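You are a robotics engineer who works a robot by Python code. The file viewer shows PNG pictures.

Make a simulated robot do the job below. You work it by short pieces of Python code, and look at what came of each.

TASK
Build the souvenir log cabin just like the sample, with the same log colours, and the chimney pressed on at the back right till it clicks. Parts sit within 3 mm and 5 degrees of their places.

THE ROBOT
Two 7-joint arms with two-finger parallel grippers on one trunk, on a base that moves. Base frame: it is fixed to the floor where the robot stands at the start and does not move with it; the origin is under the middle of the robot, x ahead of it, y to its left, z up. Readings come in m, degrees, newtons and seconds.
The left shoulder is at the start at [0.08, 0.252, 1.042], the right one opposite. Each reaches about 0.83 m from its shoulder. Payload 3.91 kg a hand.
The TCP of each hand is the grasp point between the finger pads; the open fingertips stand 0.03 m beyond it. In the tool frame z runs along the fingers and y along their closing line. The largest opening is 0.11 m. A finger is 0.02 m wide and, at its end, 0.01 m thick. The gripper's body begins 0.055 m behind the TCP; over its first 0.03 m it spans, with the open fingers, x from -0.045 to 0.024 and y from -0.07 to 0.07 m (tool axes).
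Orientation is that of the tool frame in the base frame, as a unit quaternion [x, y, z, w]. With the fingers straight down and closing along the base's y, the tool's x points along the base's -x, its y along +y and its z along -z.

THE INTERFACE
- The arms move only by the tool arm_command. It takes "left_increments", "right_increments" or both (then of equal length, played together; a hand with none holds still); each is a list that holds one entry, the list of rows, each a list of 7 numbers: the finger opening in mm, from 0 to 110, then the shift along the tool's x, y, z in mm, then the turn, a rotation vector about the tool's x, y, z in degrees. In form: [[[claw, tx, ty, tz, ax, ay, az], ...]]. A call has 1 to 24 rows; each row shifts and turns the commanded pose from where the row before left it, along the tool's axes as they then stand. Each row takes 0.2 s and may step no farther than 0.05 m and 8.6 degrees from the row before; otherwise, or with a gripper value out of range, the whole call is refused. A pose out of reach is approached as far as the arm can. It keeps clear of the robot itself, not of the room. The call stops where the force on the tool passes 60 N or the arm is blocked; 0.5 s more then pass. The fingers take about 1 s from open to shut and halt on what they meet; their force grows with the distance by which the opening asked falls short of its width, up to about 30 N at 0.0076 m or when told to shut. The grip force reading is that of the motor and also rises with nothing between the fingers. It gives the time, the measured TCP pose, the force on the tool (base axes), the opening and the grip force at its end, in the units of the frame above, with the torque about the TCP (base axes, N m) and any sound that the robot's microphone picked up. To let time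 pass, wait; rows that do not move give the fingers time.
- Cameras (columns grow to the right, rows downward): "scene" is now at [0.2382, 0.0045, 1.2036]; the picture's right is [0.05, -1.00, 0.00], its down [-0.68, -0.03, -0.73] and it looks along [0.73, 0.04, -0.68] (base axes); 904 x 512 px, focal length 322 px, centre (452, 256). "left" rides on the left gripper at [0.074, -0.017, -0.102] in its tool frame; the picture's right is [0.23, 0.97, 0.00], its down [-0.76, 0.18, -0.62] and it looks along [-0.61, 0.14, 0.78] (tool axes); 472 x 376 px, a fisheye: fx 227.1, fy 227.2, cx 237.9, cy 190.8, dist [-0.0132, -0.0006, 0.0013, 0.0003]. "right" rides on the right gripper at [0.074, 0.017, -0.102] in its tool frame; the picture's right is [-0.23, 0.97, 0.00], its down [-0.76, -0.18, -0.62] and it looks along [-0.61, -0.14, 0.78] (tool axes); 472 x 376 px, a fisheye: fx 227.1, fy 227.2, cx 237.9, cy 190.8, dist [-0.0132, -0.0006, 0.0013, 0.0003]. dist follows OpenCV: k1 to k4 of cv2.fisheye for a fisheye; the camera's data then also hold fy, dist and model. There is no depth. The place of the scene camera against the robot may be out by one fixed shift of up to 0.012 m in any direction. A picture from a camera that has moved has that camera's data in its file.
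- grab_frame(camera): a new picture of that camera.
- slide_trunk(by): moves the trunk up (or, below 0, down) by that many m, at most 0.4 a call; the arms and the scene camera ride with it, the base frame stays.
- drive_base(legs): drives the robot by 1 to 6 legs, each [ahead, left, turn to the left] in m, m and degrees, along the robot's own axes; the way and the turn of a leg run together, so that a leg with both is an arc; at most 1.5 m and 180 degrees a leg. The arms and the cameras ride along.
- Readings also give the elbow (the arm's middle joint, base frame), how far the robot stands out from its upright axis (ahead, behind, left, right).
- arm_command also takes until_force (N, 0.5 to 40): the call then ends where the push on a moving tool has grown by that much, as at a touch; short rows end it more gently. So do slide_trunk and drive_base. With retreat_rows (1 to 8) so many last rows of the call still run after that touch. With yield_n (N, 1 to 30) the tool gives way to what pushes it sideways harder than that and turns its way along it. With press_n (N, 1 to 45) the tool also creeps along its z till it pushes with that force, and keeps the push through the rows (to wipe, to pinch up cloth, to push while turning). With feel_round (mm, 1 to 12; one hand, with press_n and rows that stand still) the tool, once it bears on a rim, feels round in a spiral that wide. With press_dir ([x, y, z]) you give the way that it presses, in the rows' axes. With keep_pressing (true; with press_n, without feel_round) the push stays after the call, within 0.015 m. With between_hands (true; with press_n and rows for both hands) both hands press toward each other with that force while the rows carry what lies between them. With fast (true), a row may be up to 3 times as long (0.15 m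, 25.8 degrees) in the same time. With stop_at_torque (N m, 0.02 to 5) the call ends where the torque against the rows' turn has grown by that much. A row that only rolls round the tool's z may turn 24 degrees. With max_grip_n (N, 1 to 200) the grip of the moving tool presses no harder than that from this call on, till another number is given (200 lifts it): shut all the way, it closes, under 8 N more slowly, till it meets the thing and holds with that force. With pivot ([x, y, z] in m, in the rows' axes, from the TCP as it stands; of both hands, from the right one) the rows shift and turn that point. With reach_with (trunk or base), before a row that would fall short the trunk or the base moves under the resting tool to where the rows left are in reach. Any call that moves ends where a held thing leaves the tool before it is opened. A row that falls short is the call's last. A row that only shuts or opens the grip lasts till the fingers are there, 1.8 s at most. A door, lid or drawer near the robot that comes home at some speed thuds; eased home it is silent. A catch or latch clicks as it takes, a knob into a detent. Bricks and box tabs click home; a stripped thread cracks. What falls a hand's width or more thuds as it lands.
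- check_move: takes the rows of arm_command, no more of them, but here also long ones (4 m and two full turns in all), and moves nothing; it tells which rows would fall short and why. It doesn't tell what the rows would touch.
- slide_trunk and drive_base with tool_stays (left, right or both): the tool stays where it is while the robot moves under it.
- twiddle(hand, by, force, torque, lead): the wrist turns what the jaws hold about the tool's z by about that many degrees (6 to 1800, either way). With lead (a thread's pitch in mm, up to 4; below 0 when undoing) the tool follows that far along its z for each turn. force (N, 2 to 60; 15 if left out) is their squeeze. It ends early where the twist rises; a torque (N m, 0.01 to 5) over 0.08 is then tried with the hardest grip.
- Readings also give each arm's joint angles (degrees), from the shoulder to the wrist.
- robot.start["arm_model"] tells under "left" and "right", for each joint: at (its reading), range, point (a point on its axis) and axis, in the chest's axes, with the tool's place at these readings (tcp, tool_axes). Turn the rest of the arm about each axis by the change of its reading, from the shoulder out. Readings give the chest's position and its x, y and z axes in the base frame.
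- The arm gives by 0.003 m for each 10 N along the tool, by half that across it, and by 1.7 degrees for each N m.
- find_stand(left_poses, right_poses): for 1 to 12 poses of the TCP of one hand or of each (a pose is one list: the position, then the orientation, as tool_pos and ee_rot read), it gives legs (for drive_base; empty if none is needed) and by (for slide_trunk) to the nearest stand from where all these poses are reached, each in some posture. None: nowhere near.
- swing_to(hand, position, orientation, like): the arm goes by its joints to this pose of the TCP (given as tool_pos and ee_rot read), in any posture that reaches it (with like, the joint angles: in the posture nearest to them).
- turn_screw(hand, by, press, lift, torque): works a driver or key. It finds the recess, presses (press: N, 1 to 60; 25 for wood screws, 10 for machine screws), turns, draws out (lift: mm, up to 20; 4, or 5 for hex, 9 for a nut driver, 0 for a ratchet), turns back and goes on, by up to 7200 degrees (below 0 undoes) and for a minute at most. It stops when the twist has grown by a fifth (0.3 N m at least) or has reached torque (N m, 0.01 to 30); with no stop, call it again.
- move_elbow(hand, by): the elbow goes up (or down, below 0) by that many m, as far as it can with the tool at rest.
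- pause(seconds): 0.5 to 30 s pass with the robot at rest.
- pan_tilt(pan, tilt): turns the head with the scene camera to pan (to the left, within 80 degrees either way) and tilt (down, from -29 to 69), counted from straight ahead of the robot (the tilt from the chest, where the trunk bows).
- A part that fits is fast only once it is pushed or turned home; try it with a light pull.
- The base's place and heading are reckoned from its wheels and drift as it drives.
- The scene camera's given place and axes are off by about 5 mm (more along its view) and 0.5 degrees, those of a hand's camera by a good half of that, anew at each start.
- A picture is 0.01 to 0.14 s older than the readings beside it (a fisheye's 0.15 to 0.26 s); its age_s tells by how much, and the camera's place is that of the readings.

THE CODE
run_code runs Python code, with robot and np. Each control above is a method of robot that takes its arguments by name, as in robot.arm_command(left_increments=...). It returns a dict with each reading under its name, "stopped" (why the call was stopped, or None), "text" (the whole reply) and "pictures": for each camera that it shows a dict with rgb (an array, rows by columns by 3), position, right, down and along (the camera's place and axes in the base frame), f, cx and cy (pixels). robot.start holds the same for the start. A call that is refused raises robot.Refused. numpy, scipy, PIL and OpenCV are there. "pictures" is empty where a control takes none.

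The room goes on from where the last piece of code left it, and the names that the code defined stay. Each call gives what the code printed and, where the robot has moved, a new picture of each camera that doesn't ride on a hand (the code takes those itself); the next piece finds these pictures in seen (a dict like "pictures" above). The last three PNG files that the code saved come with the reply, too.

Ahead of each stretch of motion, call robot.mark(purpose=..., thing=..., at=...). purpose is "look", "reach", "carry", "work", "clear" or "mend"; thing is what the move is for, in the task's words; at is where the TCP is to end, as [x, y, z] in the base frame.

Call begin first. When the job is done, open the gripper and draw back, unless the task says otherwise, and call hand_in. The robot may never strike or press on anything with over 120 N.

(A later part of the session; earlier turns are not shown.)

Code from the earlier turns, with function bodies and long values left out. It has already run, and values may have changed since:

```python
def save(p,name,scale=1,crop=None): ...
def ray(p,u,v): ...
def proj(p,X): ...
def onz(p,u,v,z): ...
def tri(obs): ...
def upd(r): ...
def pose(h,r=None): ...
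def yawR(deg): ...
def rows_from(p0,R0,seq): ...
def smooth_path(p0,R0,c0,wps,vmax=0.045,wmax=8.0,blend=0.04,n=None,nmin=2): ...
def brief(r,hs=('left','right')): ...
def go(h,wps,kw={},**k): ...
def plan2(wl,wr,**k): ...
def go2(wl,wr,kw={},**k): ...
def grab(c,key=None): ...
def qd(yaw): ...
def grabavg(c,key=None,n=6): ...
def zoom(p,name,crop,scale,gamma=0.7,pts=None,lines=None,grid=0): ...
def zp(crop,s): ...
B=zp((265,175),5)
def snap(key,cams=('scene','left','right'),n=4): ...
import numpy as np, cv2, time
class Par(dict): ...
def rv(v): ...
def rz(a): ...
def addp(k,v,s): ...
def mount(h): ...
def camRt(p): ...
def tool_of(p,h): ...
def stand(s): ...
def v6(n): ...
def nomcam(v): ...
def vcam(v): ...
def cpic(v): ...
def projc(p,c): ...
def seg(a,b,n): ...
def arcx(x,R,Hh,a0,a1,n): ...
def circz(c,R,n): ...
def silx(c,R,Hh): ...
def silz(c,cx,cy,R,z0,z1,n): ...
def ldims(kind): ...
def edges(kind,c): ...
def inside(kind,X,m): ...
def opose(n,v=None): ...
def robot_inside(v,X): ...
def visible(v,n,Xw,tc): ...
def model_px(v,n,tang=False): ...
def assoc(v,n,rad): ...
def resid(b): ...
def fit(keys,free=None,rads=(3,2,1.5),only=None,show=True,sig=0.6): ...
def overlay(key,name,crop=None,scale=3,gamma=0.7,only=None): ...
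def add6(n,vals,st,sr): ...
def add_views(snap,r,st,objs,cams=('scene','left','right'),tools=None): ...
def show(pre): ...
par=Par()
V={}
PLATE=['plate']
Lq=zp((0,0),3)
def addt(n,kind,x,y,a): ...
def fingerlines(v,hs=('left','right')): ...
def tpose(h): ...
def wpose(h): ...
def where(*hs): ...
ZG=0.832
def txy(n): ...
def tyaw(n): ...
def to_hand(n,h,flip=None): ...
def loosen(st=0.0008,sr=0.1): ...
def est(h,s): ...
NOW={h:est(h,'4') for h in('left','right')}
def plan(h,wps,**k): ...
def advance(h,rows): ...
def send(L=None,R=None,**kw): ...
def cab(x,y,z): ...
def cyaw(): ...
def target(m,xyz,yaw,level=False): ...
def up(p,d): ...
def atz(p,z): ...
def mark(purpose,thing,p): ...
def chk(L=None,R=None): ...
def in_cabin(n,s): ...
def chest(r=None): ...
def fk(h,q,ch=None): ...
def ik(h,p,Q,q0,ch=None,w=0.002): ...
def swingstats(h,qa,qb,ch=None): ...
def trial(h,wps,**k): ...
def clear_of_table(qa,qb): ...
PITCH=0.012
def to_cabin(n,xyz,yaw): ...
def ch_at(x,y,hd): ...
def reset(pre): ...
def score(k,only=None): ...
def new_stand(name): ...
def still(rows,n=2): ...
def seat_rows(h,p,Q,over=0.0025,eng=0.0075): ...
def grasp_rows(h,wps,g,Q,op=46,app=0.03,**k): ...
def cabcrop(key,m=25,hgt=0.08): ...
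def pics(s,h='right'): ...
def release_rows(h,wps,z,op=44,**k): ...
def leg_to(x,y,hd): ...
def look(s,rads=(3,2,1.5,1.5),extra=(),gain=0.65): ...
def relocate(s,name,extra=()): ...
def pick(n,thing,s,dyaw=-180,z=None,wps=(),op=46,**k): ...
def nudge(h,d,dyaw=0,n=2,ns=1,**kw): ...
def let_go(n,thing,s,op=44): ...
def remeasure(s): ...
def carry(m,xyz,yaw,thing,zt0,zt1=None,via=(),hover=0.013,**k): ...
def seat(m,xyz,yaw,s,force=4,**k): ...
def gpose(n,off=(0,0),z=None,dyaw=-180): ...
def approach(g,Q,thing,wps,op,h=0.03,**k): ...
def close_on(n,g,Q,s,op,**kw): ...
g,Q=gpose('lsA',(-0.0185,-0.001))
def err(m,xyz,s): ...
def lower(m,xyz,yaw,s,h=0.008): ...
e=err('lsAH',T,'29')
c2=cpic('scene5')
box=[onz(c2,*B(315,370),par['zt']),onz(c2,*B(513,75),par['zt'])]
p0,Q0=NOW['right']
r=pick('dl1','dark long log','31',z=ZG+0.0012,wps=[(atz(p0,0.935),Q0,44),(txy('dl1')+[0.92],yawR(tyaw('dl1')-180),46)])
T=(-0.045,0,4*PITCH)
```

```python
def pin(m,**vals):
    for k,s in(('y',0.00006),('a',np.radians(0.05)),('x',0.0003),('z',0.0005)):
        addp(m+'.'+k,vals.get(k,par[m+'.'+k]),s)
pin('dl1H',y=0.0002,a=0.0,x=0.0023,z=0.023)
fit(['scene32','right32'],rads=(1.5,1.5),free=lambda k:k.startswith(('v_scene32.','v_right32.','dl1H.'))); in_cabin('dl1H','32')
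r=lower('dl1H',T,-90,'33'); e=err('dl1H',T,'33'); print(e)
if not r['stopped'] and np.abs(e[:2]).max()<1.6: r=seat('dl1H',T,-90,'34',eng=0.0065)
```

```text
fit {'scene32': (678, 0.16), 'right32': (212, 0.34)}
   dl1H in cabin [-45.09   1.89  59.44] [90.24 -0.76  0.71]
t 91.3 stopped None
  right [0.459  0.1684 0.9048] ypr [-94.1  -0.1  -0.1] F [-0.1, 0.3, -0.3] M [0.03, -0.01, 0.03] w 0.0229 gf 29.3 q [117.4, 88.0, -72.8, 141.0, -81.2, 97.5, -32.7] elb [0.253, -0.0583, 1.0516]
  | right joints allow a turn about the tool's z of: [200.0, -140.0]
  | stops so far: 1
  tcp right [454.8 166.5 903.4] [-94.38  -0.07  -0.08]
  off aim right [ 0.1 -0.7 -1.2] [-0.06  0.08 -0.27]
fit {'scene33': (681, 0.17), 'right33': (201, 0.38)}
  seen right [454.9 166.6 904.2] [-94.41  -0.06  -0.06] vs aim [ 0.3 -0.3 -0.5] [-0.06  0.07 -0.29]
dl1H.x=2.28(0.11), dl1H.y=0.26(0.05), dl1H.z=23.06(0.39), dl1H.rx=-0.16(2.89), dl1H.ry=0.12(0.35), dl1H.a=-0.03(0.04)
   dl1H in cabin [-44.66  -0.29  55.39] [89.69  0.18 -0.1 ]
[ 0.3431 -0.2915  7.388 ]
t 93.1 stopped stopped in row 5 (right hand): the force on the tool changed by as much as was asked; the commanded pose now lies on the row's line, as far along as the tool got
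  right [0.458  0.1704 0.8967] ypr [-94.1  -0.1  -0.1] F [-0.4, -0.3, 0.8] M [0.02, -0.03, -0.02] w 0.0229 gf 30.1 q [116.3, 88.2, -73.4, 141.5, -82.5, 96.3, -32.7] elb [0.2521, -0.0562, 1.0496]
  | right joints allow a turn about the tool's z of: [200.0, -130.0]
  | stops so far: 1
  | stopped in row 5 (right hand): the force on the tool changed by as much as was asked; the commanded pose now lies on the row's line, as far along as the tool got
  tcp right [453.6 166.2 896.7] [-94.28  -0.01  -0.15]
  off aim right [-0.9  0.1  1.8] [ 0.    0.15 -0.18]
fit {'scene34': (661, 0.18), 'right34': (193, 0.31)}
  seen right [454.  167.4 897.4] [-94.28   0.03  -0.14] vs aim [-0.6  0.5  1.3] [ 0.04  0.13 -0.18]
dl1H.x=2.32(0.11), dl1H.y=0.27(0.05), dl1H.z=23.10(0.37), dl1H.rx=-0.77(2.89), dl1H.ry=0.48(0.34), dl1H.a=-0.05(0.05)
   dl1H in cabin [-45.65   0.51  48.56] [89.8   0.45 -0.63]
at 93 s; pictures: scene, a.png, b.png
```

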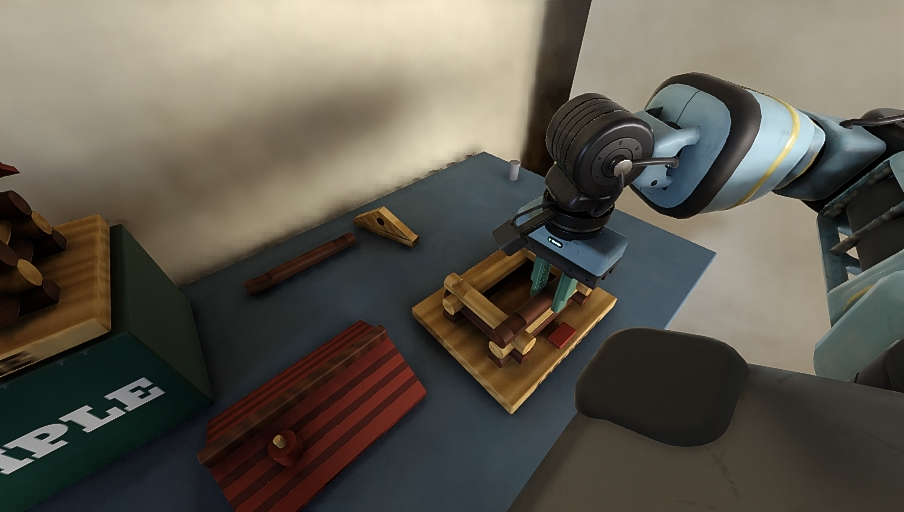

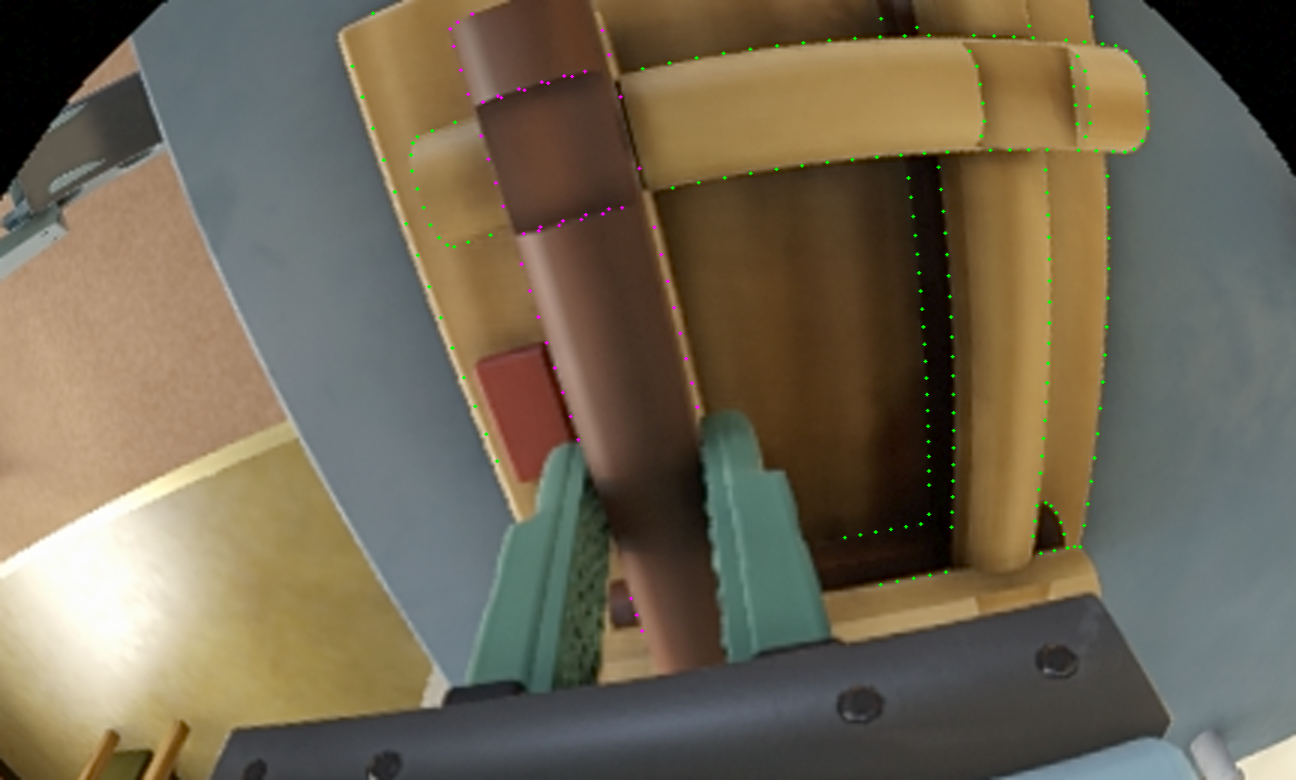

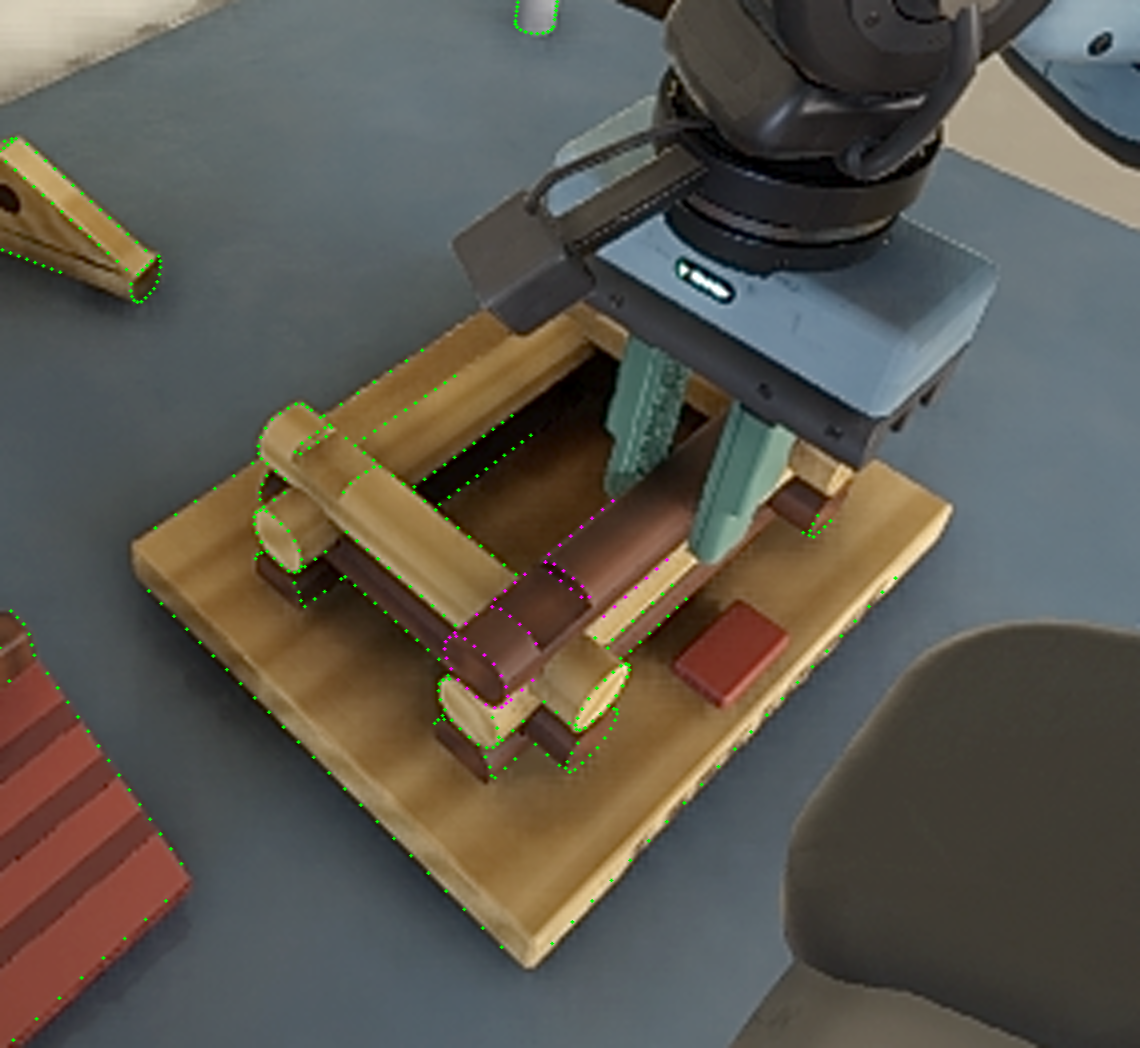

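```python
c2=cpic('scene5')
for uv in[(370,181.5),(450,185),(545,189.5),(695,196.5)]: print('table back edge',onz(c2,*uv,par['zt']))
v=V['right3']; R,t,_,_,_=v['hands']['right']; c=cpic('right3')
def on_tool_plane(c,R,t,uv,ax,val):
    o,d=ray(c,*uv); o=R.T@(o-t); d=R.T@d; return o+d*(val-o[ax])/d[ax]
for q in[(293,730),(1155,595)]: print('rail',on_tool_plane(c,R,t,Lq(*q),2,-0.055))
for q in[(190,1020),(1328,960)]: print('body',on_tool_plane(c,R,t,Lq(*q),0,0.022))
p_,Q_=est('right','11'); c=cpic('scene11')
for q in[(960,325),(980,352),(1005,287),(1000,278),(1242,405)]: print('housing',on_tool_plane(c,Q_.as_matrix(),p_,(q[0]/2,q[1]/2),1,0.017 if q[0]<1100 else 0))
zoom(c2,'a.png',(340,160,720,250),4,grid=10);
```

```text
table back edge [0.9372 0.521  0.7976]
table back edge [0.928  0.324  0.7976]
table back edge [0.9159 0.0985 0.7976]
table back edge [ 0.8983 -0.2398  0.7976]
rail [ 0.0252 -0.052  -0.055 ]
rail [ 0.0246  0.055  -0.055 ]
body [ 0.022  -0.0552 -0.0968]
body [ 0.022   0.0556 -0.0974]
housing [ 0.0969  0.017  -0.1087]
housing [ 0.0853  0.017  -0.0939]
housing [ 0.0752  0.017  -0.1311]
housing [ 0.0781  0.017  -0.1355]
housing [-0.049   0.     -0.0859]
at 93 s; pictures: a.png
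```

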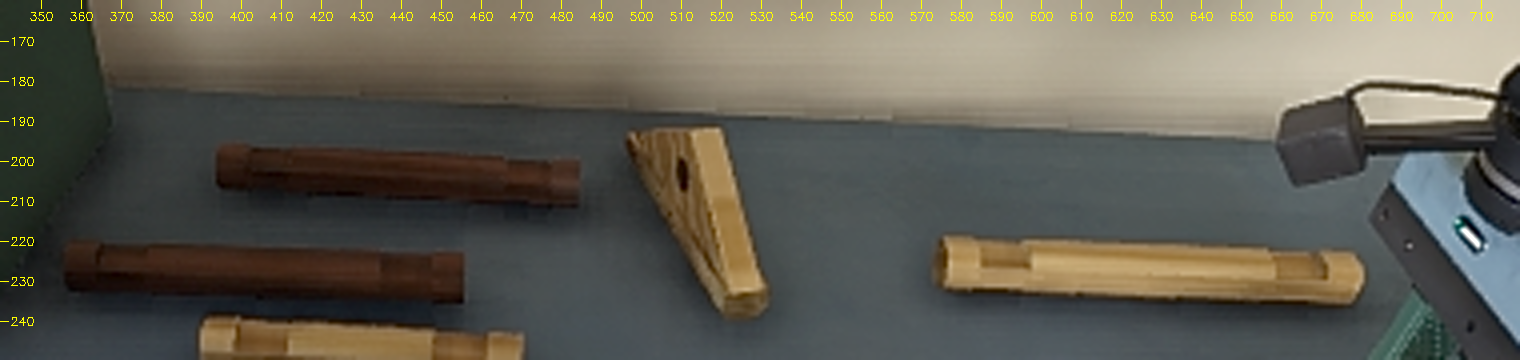

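```python
let_go('dl1','dark long log','34'); p0,Q0=NOW['right']
r=pick('dl2','dark long log','35',z=ZG+0.0012,wps=[(atz(p0,0.945),Q0,44),(txy('dl2')+[0.925],yawR(tyaw('dl2')-180),46)]); remeasure(['35'])
assert 0.021<r['right_gripper_width']<0.025
pin('dl2H'); T=(0.0448,0,4*PITCH+0.0003)
carry('dl2H',T,-90,'dark long log',0.925,0.945)
look('36',gain=0.6); in_cabin('dl2H','36'); print(score('right36')); pics('36')
```

```text
t 93.6 stopped None
  right [0.458  0.1704 0.8967] ypr [-94.1  -0.1  -0.1] F [-0.6, -0.4, -0.3] M [-0.03, 0.0, 0.02] w 0.0439 gf 0.0 q [116.3, 88.3, -73.4, 141.5, -82.5, 96.3, -32.7] elb [0.2521, -0.0562, 1.0496]
  | right joints allow a turn about the tool's z of: [200.0, -130.0]
  | stops so far: 1
  tcp right [453.6 166.2 896.6] [-94.28  -0.01  -0.15]
  off aim right [-0.6 -0.2 -0.8] [-0.02  0.07 -0.07]
check 17 every row is in reach
t 98.0 stopped None
  right [0.8356 0.3491 0.8342] ypr [-92.3  -0.1   0.2] F [-0.1, -0.7, -0.4] M [-0.02, 0.05, -0.02] w 0.0225 gf 30.5 q [118.7, 11.4, -81.3, 39.1, -99.1, 91.2, -60.7] elb [0.5472, 0.2368, 1.0224]
  | right joints allow a turn about the tool's z of: [230.0, -110.0]
  | stops so far: 1
  tcp right [830.4 344.7 832.8] [-92.62  -0.13   0.16]
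  off aim right [-0.4  1.9 -0.5] [-0.14 -0.15  0.11]
dl2H [-1.6581  1.101  23.6052]
fit {'scene35': (466, 0.18), 'right35': (133, 0.45)}
  seen right [830.6 344.5 833.5] [-92.6   -0.13   0.15] vs aim [-0.9  1.6  0.3] [-0.14 -0.14  0.14]
dl2H.x=-1.55(0.11), dl2H.y=0.52(0.15), dl2H.z=23.59(0.36), dl2H.rx=0.69(2.42), dl2H.ry=-0.08(0.21), dl2H.a=-0.09(0.13)
{'plate': (23, 1.04), 'sillF': (12, 0.15), 'roof': (49, 0.45), 'llFC': (18, 0.17), 'dl1C': (21, 0.32), 'dl2H': (55, 0.44)}
   dsBC. [ -0.6 -69.7  12.1] [ 0.   0.2 -0.6]
   dsAC. [-0.3 69.9 11.5] [ 0.   0.1 -0. ]
   llFC. [-45.4   0.3  24.1] [ 0.   0.  89.7]
   llBC. [44.5  0.  24.2] [-0.1 -0.2 89.7]
   lsBC. [ -0.1 -70.   36.4] [-0.   0.1 -0.3]
   lsAC. [ 0.3 70.  36.3] [-0.  -0.1 -0.5]
   dl1C. [-45.6   0.8  48.3] [-0.1 -0.  89.6]
check 16 every row is in reach
t 101.4 stopped None
  right [0.5489 0.1659 0.9115] ypr [-93.8   0.3   0.2] F [-0.3, 0.1, -1.4] M [-0.02, 0.02, 0.04] w 0.0225 gf 30.4 q [114.6, 75.2, -70.7, 123.8, -85.5, 100.1, -37.9] elb [0.3242, -0.0402, 1.0444]
  | right joints allow a turn about the tool's z of: [210.0, -130.0]
  | stops so far: 1
  tcp right [544.2 163.7 910.5] [-94.02   0.28   0.04]
  off aim right [ 0.2 -0.9 -0.3] [ 0.27 -0.06  0.01]
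fit {'scene36': (701, 0.16), 'right36': (227, 0.24)}
  seen right [544.2 163.7 911.5] [-94.07   0.27   0.08] vs aim [ 0.1 -0.5  0.9] [ 0.26 -0.1  -0.03]
dl2H.x=-1.61(0.09), dl2H.y=0.50(0.05), dl2H.z=24.15(0.37), dl2H.rx=0.20(2.82), dl2H.ry=0.62(0.33), dl2H.a=-0.08(0.04)
   dl2H in cabin [44.92 -0.48 61.64] [89.98  0.35  0.12]
{'plate': (33, 0.11), 'sillF': (10, 0.23), 'gL': (39, 0.34), 'llFC': (24, 0.26), 'lsAC': (46, 0.31), 'dl1C': (68, 0.22), 'dl2H': (55, 0.41)}
at 101 s; pictures: scene, c.png, a.png, b.png
```

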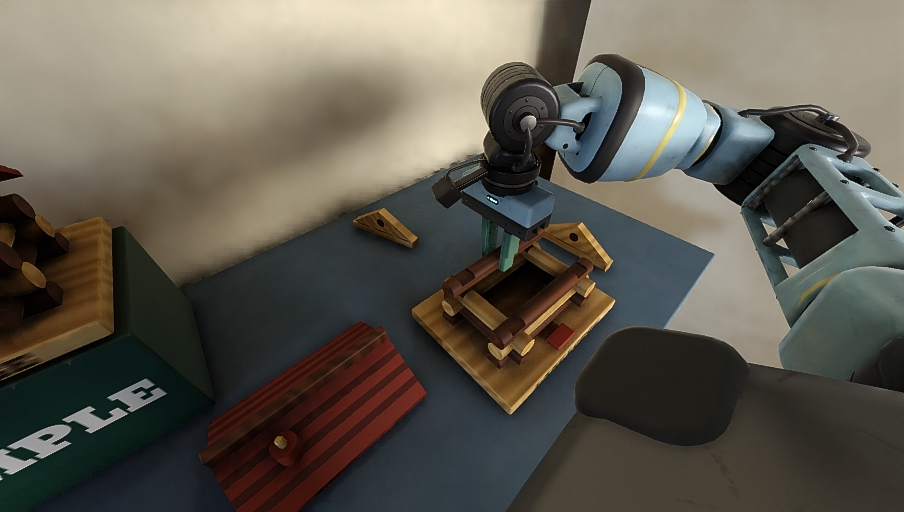

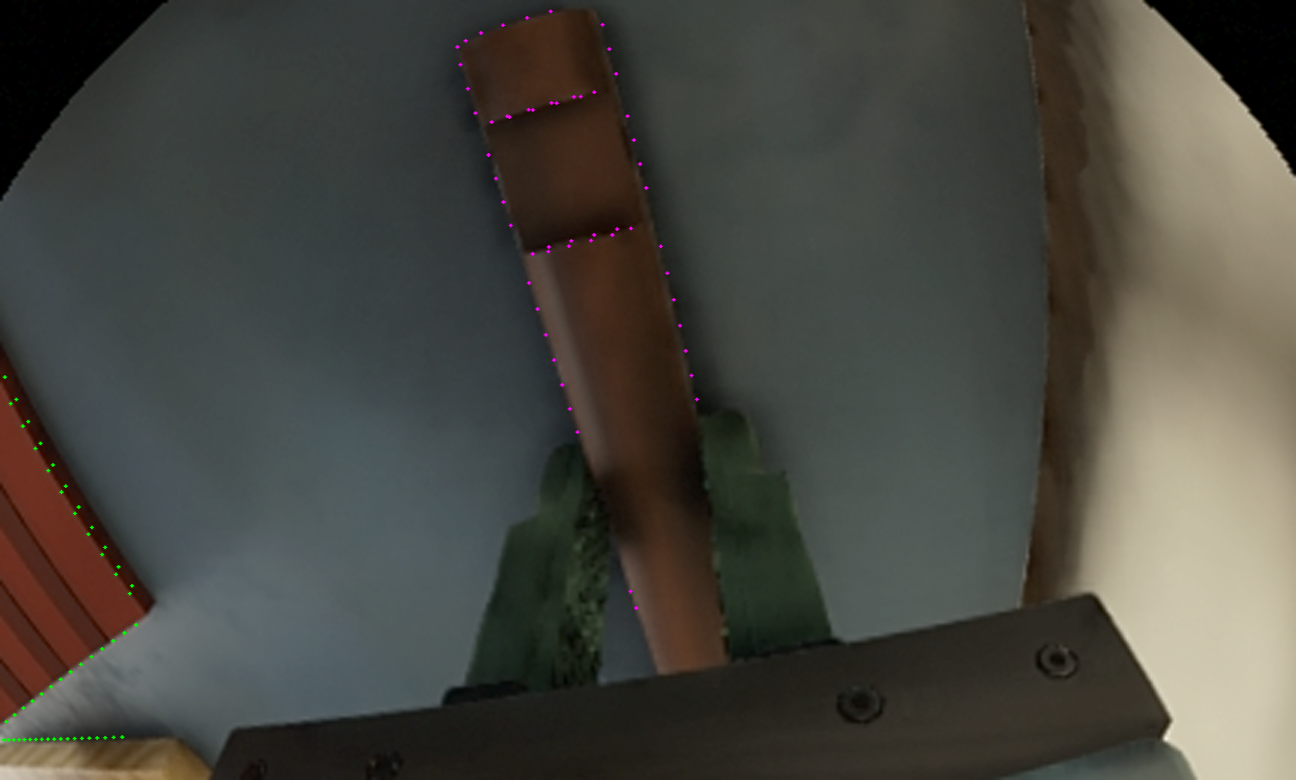

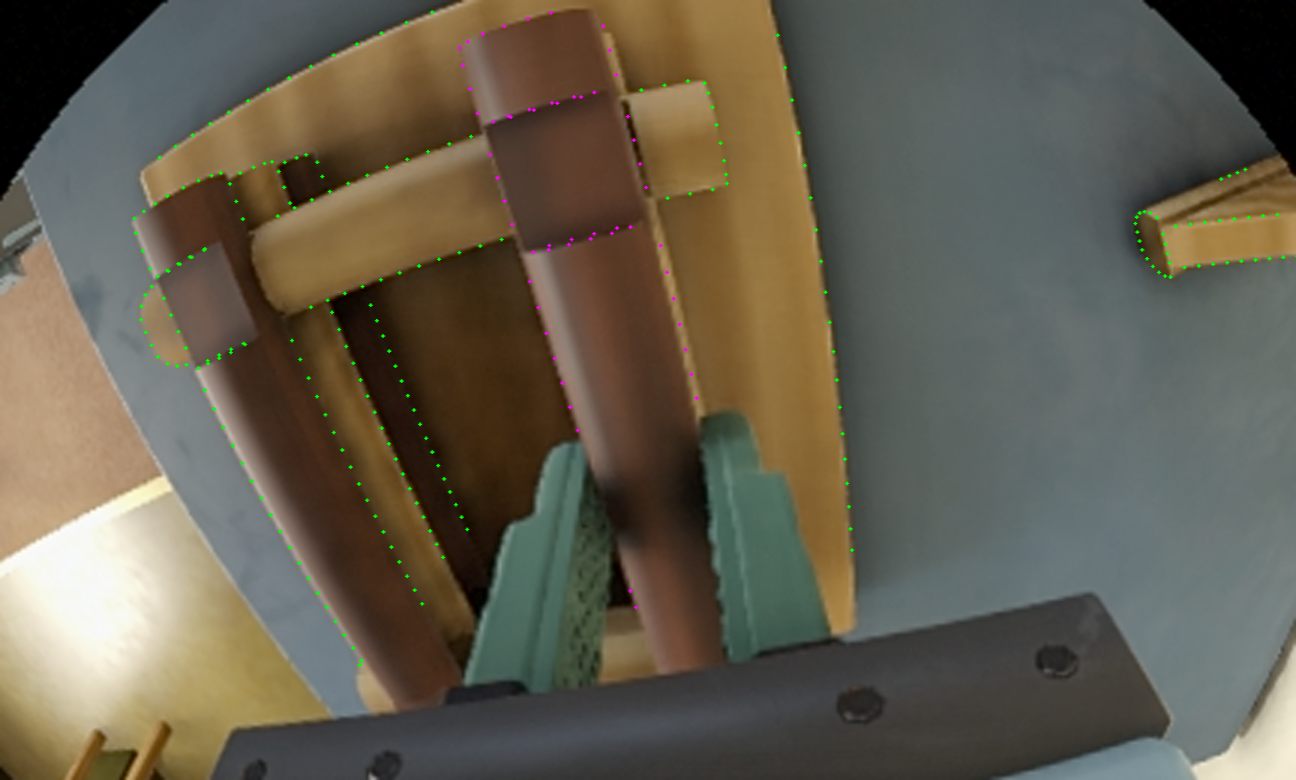

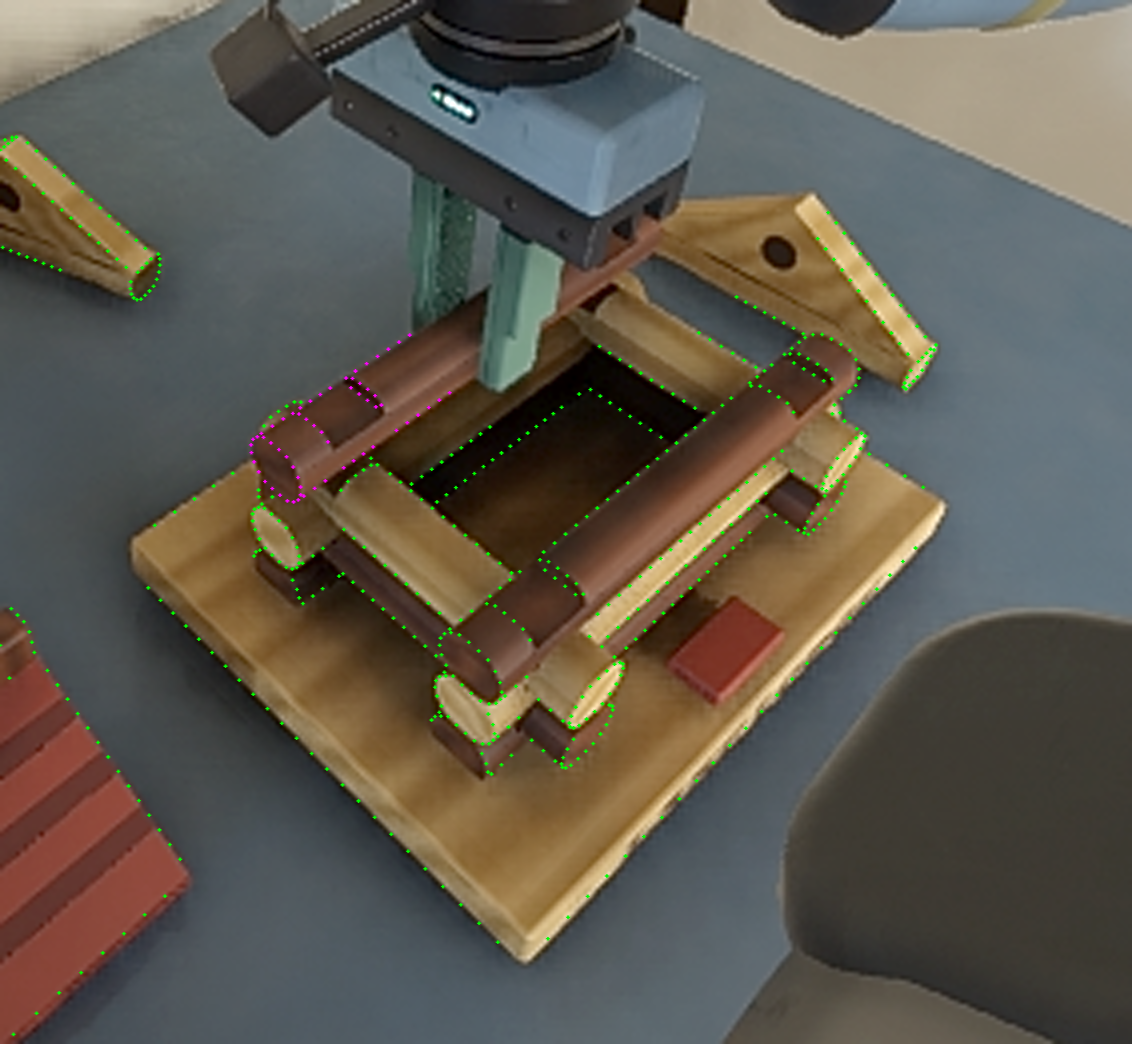

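```python
r=seat('dl2H',(0.0449,0,4*PITCH+0.0003),-90,'37'); print(r['chest position'],r['trunk travel left (down, up)'])
```

```text
t 103.4 stopped stopped in row 6 (right hand): the force on the tool changed by as much as was asked; the commanded pose now lies on the row's line, as far along as the tool got
  right [0.5465 0.1662 0.8994] ypr [-93.9   0.    0.3] F [1.0, 0.0, 0.4] M [-0.02, 0.01, -0.02] w 0.0225 gf 30.7 q [113.0, 75.3, -71.3, 124.5, -87.2, 98.8, -37.6] elb [0.3239, -0.0386, 1.0409]
  | right joints allow a turn about the tool's z of: [210.0, -130.0]
  | stops so far: 1
  | stopped in row 6 (right hand): the force on the tool changed by as much as was asked; the commanded pose now lies on the row's line, as far along as the tool got
  tcp right [544.4 164.3 899.4] [-94.11  -0.13   0.11]
  off aim right [-1.  -0.5  3.1] [-0.14 -0.1  -0.06]
fit {'scene37': (678, 0.18), 'right37': (209, 0.33)}
  seen right [543.9 164.7 899. ] [-94.14  -0.12   0.1 ] vs aim [-0.4  0.5  0.3] [-0.13 -0.09 -0.09]
dl2H.x=-1.63(0.10), dl2H.y=0.49(0.05), dl2H.z=24.11(0.37), dl2H.rx=0.52(2.80), dl2H.ry=0.94(0.32), dl2H.a=-0.08(0.04)
   dl2H in cabin [44.54  0.34 49.2 ] [89.91  1.06  0.42]
[0.1994, 0.5266, 1.0609] [-0.312, 0.202]
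at 103 s; pictures: scene, a.png, b.png
```

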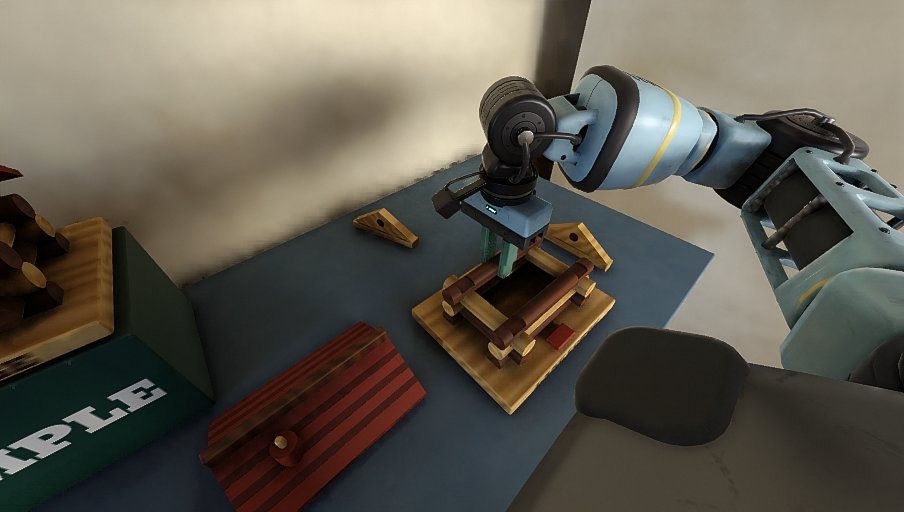

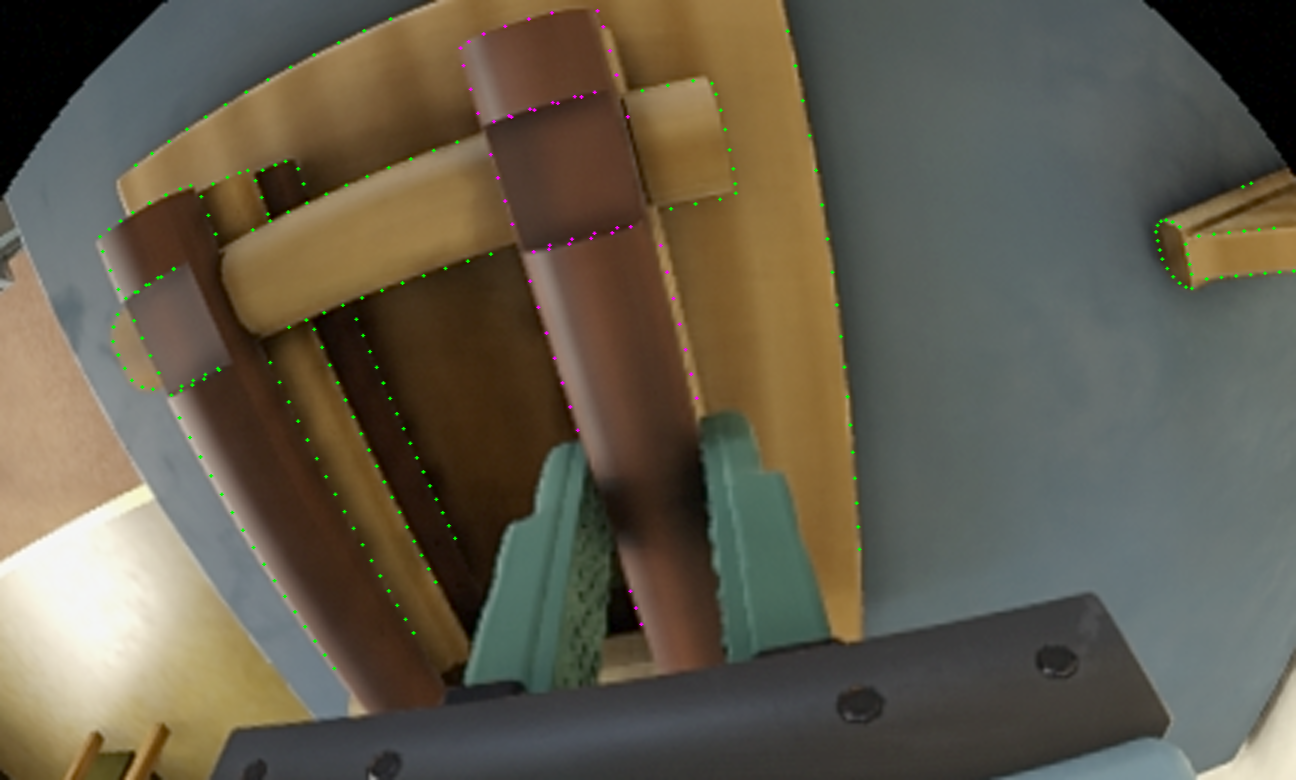

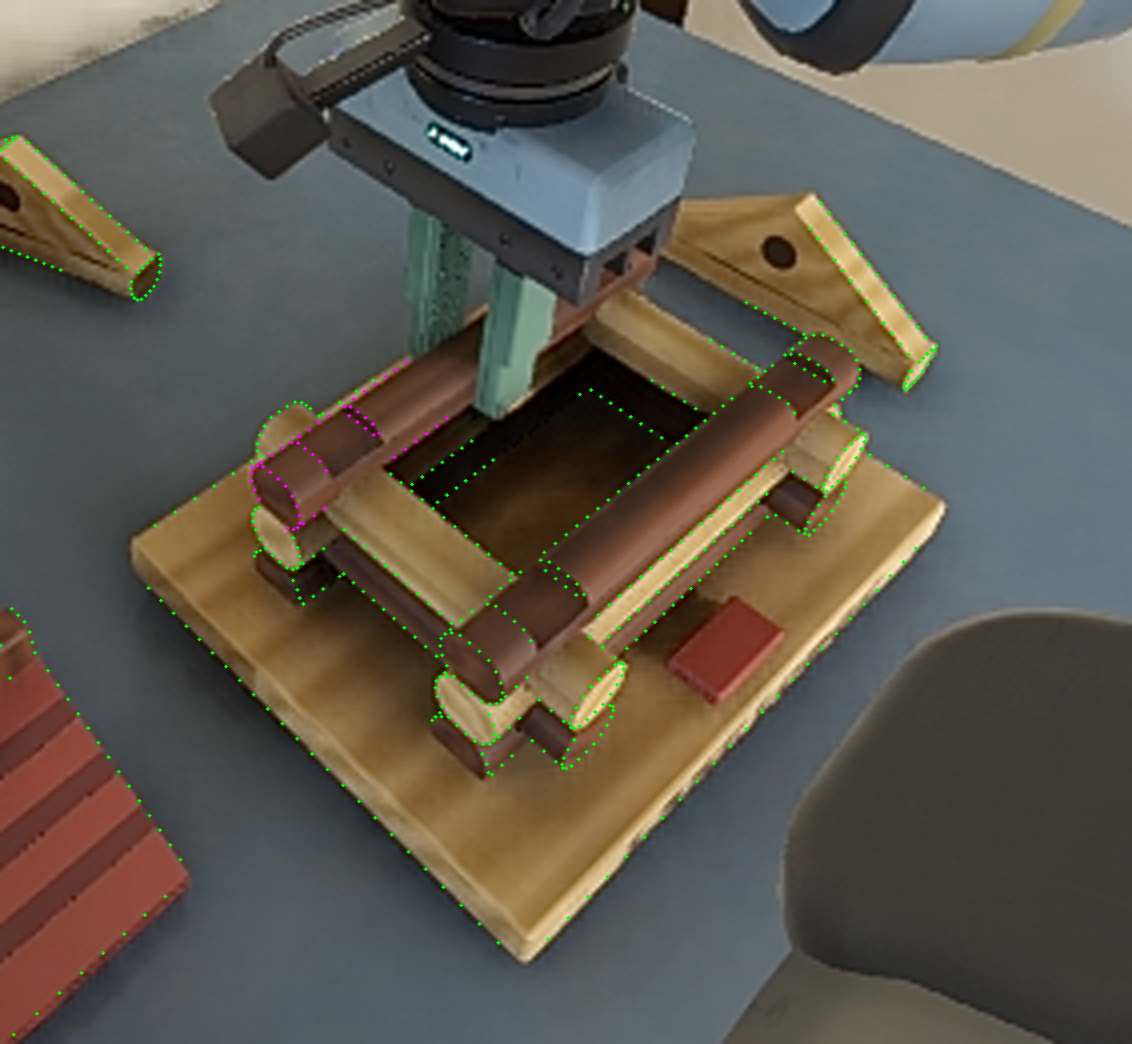

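```python
let_go('dl2','dark long log','37'); p0,Q0=NOW['right']
ZGB=par['zt']+0.058
r=pick('gL','gable','38',z=ZGB,wps=[(atz(p0,0.945),Q0,44),(txy('gL')+[0.935],yawR(tyaw('gL')-180),40)],op=40); remeasure(['38'])
c=cabcrop('scene38'); overlay('scene38','b.png',c,4);
```

```text
t 104.2 stopped None
  right [0.5465 0.1663 0.8993] ypr [-93.9   0.    0.2] F [0.7, -0.4, -0.8] M [0.0, 0.0, 0.0] w 0.0438 gf 0.1 q [113.0, 75.3, -71.3, 124.5, -87.2, 98.8, -37.6] elb [0.3239, -0.0386, 1.0409]
  | right joints allow a turn about the tool's z of: [210.0, -130.0]
  | stops so far: 1
  tcp right [544.4 164.3 899.3] [-94.1   -0.13   0.09]
  off aim right [-0.8 -0.8 -0.3] [-0.06 -0.03 -0.  ]
check 16 every row is in reach
t 108.2 stopped None
  right [0.8051 0.19   0.854 ] ypr [-165.2   -0.1    0.1] F [0.3, -0.3, 0.3] M [-0.01, -0.02, 0.01] w 0.0153 gf 29.9 q [116.8, 33.2, -74.9, 54.5, -101.2, 96.2, 4.9] elb [0.5085, 0.1135, 1.0159]
  | right joints allow a turn about the tool's z of: [170.0, -170.0]
  | stops so far: 1
  tcp right [800.6 186.4 853.4] [-165.52   -0.17    0.12]
  off aim right [-0.5 -1.1 -2.7] [-0.16  0.13 -0.24]
gLH [ 0.9445 -0.7897 44.1926]
fit {'scene38': (664, 0.25), 'right38': (66, 0.13)}
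  seen right [800.7 186.7 853.6] [-165.52   -0.17    0.09] vs aim [-0.5 -0.6 -2. ] [-0.13  0.14 -0.24]
gLH.x=-1.01(0.11), gLH.y=0.14(0.20), gLH.z=43.93(0.37), gLH.rx=0.02(0.37), gLH.ry=0.68(0.30), gLH.a=-0.56(0.20)
{'roof': (65, 0.31), 'gLH': (42, 0.15)}
   dsBC. [ -0.3 -69.7  12.2] [ 0.   0.4 -0.5]
   dsAC. [-0.1 69.8 11.6] [0.  0.2 0. ]
   llFC. [-45.    0.2  24.2] [ 0.   0.1 89.8]
   llBC. [45.   0.  24.4] [-0.1 -0.1 89.9]
   lsBC. [ -0.3 -70.1  36.5] [-0.   0.  -0.4]
   lsAC. [-0.2 70.2 36.2] [-0.  -0.  -0.2]
   dl1C. [-45.5   0.5  48.4] [-0.1  0.  89.9]
   dl2C. [44.2  0.4 48.2] [-0.  0. 90.]
at 108 s; pictures: scene, c.png, b.png
```

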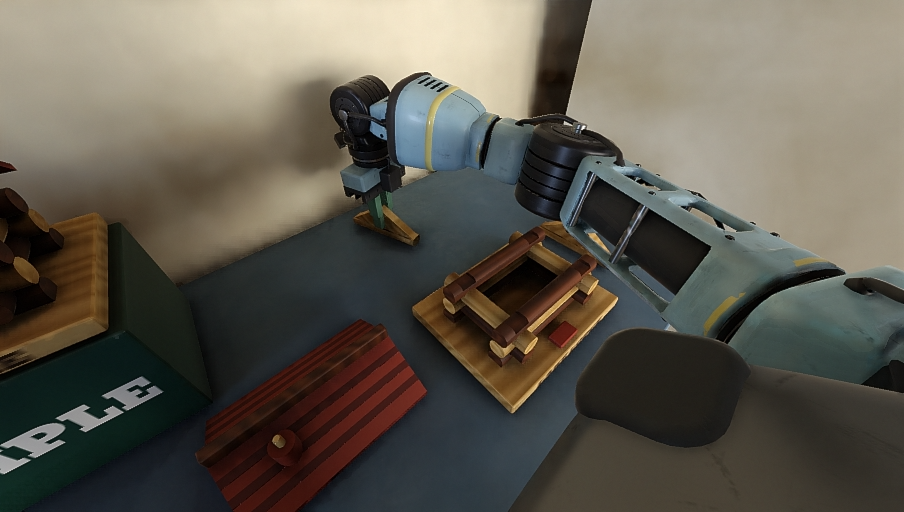

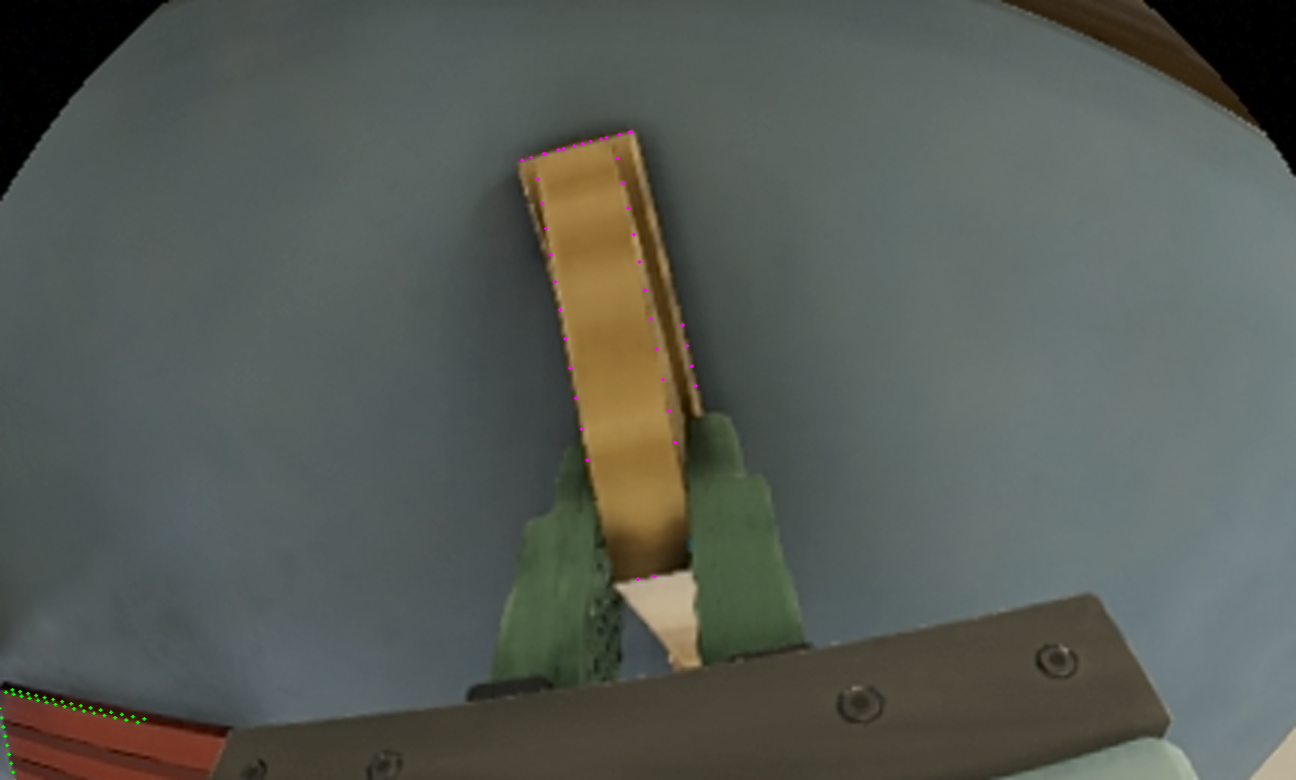

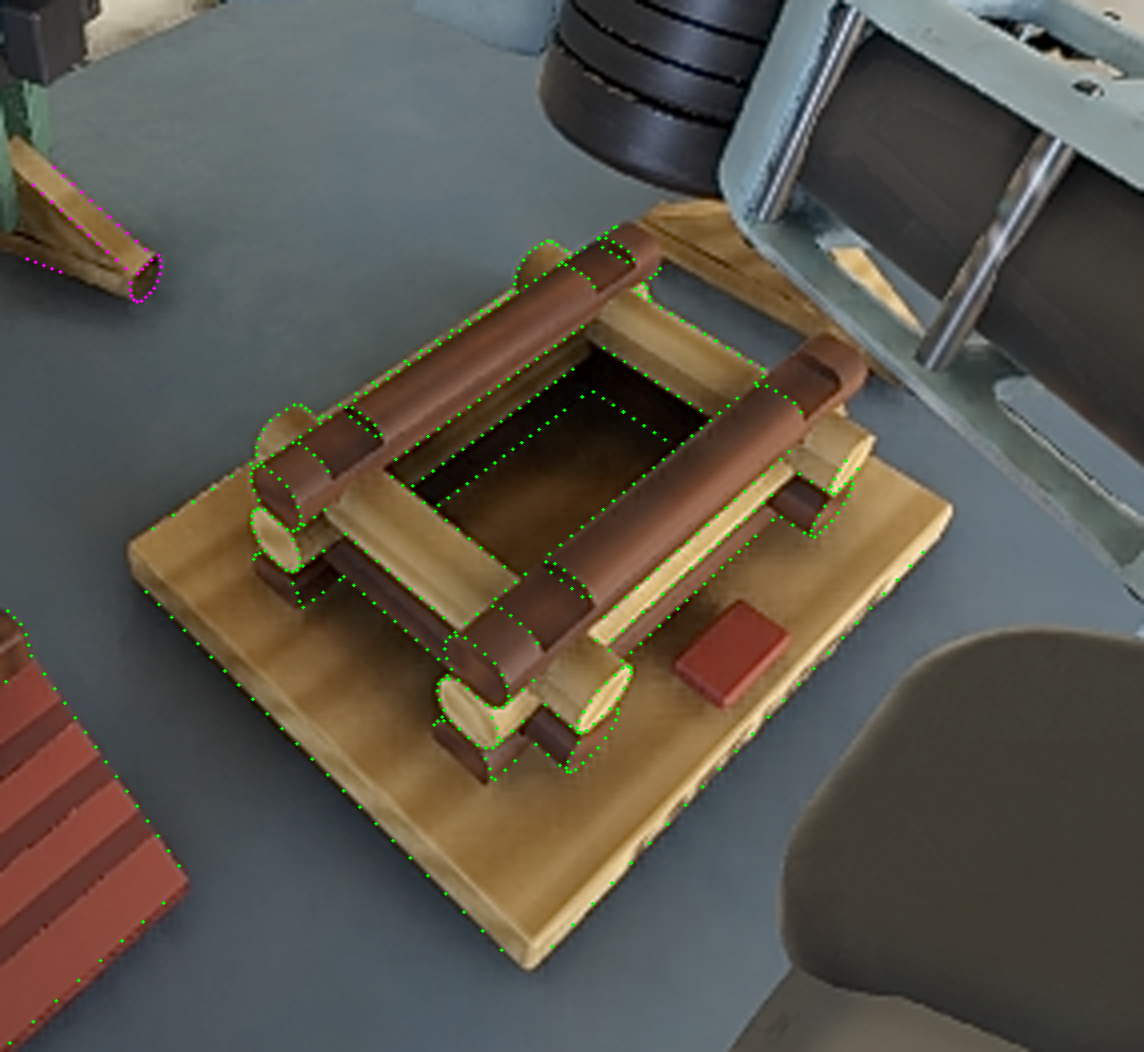

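```python
T=(-0.0004,0.0702,0.0604)
carry('gLH',T,-180,'gable',0.945,0.982,via=[([0.68,0.208,0.972],yawR(-173),0)])
look('39',gain=0.6); in_cabin('gLH','39'); print(score('right39')); pics('39')
```

```text
check 15 every row is in reach
t 111.3 stopped None
  right [0.5082 0.2362 0.943 ] ypr [176.8   0.2  -0.1] F [0.5, -0.8, -1.7] M [0.04, -0.01, 0.0] w 0.0153 gf 29.9 q [127.9, 68.7, -75.5, 133.4, -75.9, 102.0, 69.2] elb [0.3616, -0.0241, 1.0605]
  | right joints allow a turn about the tool's z of: [100.0, -240.0]
  | stops so far: 1
  tcp right [503.6 233.5 942.3] [176.62   0.14  -0.06]
  off aim right [-1.7 -2.6 -1.1] [ 0.05 -0.15  0.18]
fit {'scene39': (574, 0.13), 'right39': (583, 0.23)}
  seen right [505.3 234.4 943.8] [176.62   0.2   -0.16] vs aim [-0.2 -1.6  0.7] [ 0.15 -0.21  0.18]
gLH.x=-0.93(0.14), gLH.y=0.41(0.18), gLH.z=44.95(0.28), gLH.rx=-0.20(0.34), gLH.ry=-0.36(0.30), gLH.a=-0.12(0.15)
   gLH in cabin [-0.26 68.46 73.1 ] [ 0.63 -0.56 -0.04]
{'plate': (54, 0.19), 'sillF': (13, 0.23), 'sillB': (20, 2.15), 'gR': (46, 0.13), 'roof': (213, 0.29), 'dsBC': (16, 0.14), 'llFC': (19, 0.34), 'llBC': (23, 0.07), 'lsBC': (54, 0.47), 'dl1C': (65, 0.21), 'dl2C': (93, 0.34), 'gLH': (43, 0.24)}
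at 111 s; pictures: scene, a.png, b.png
```

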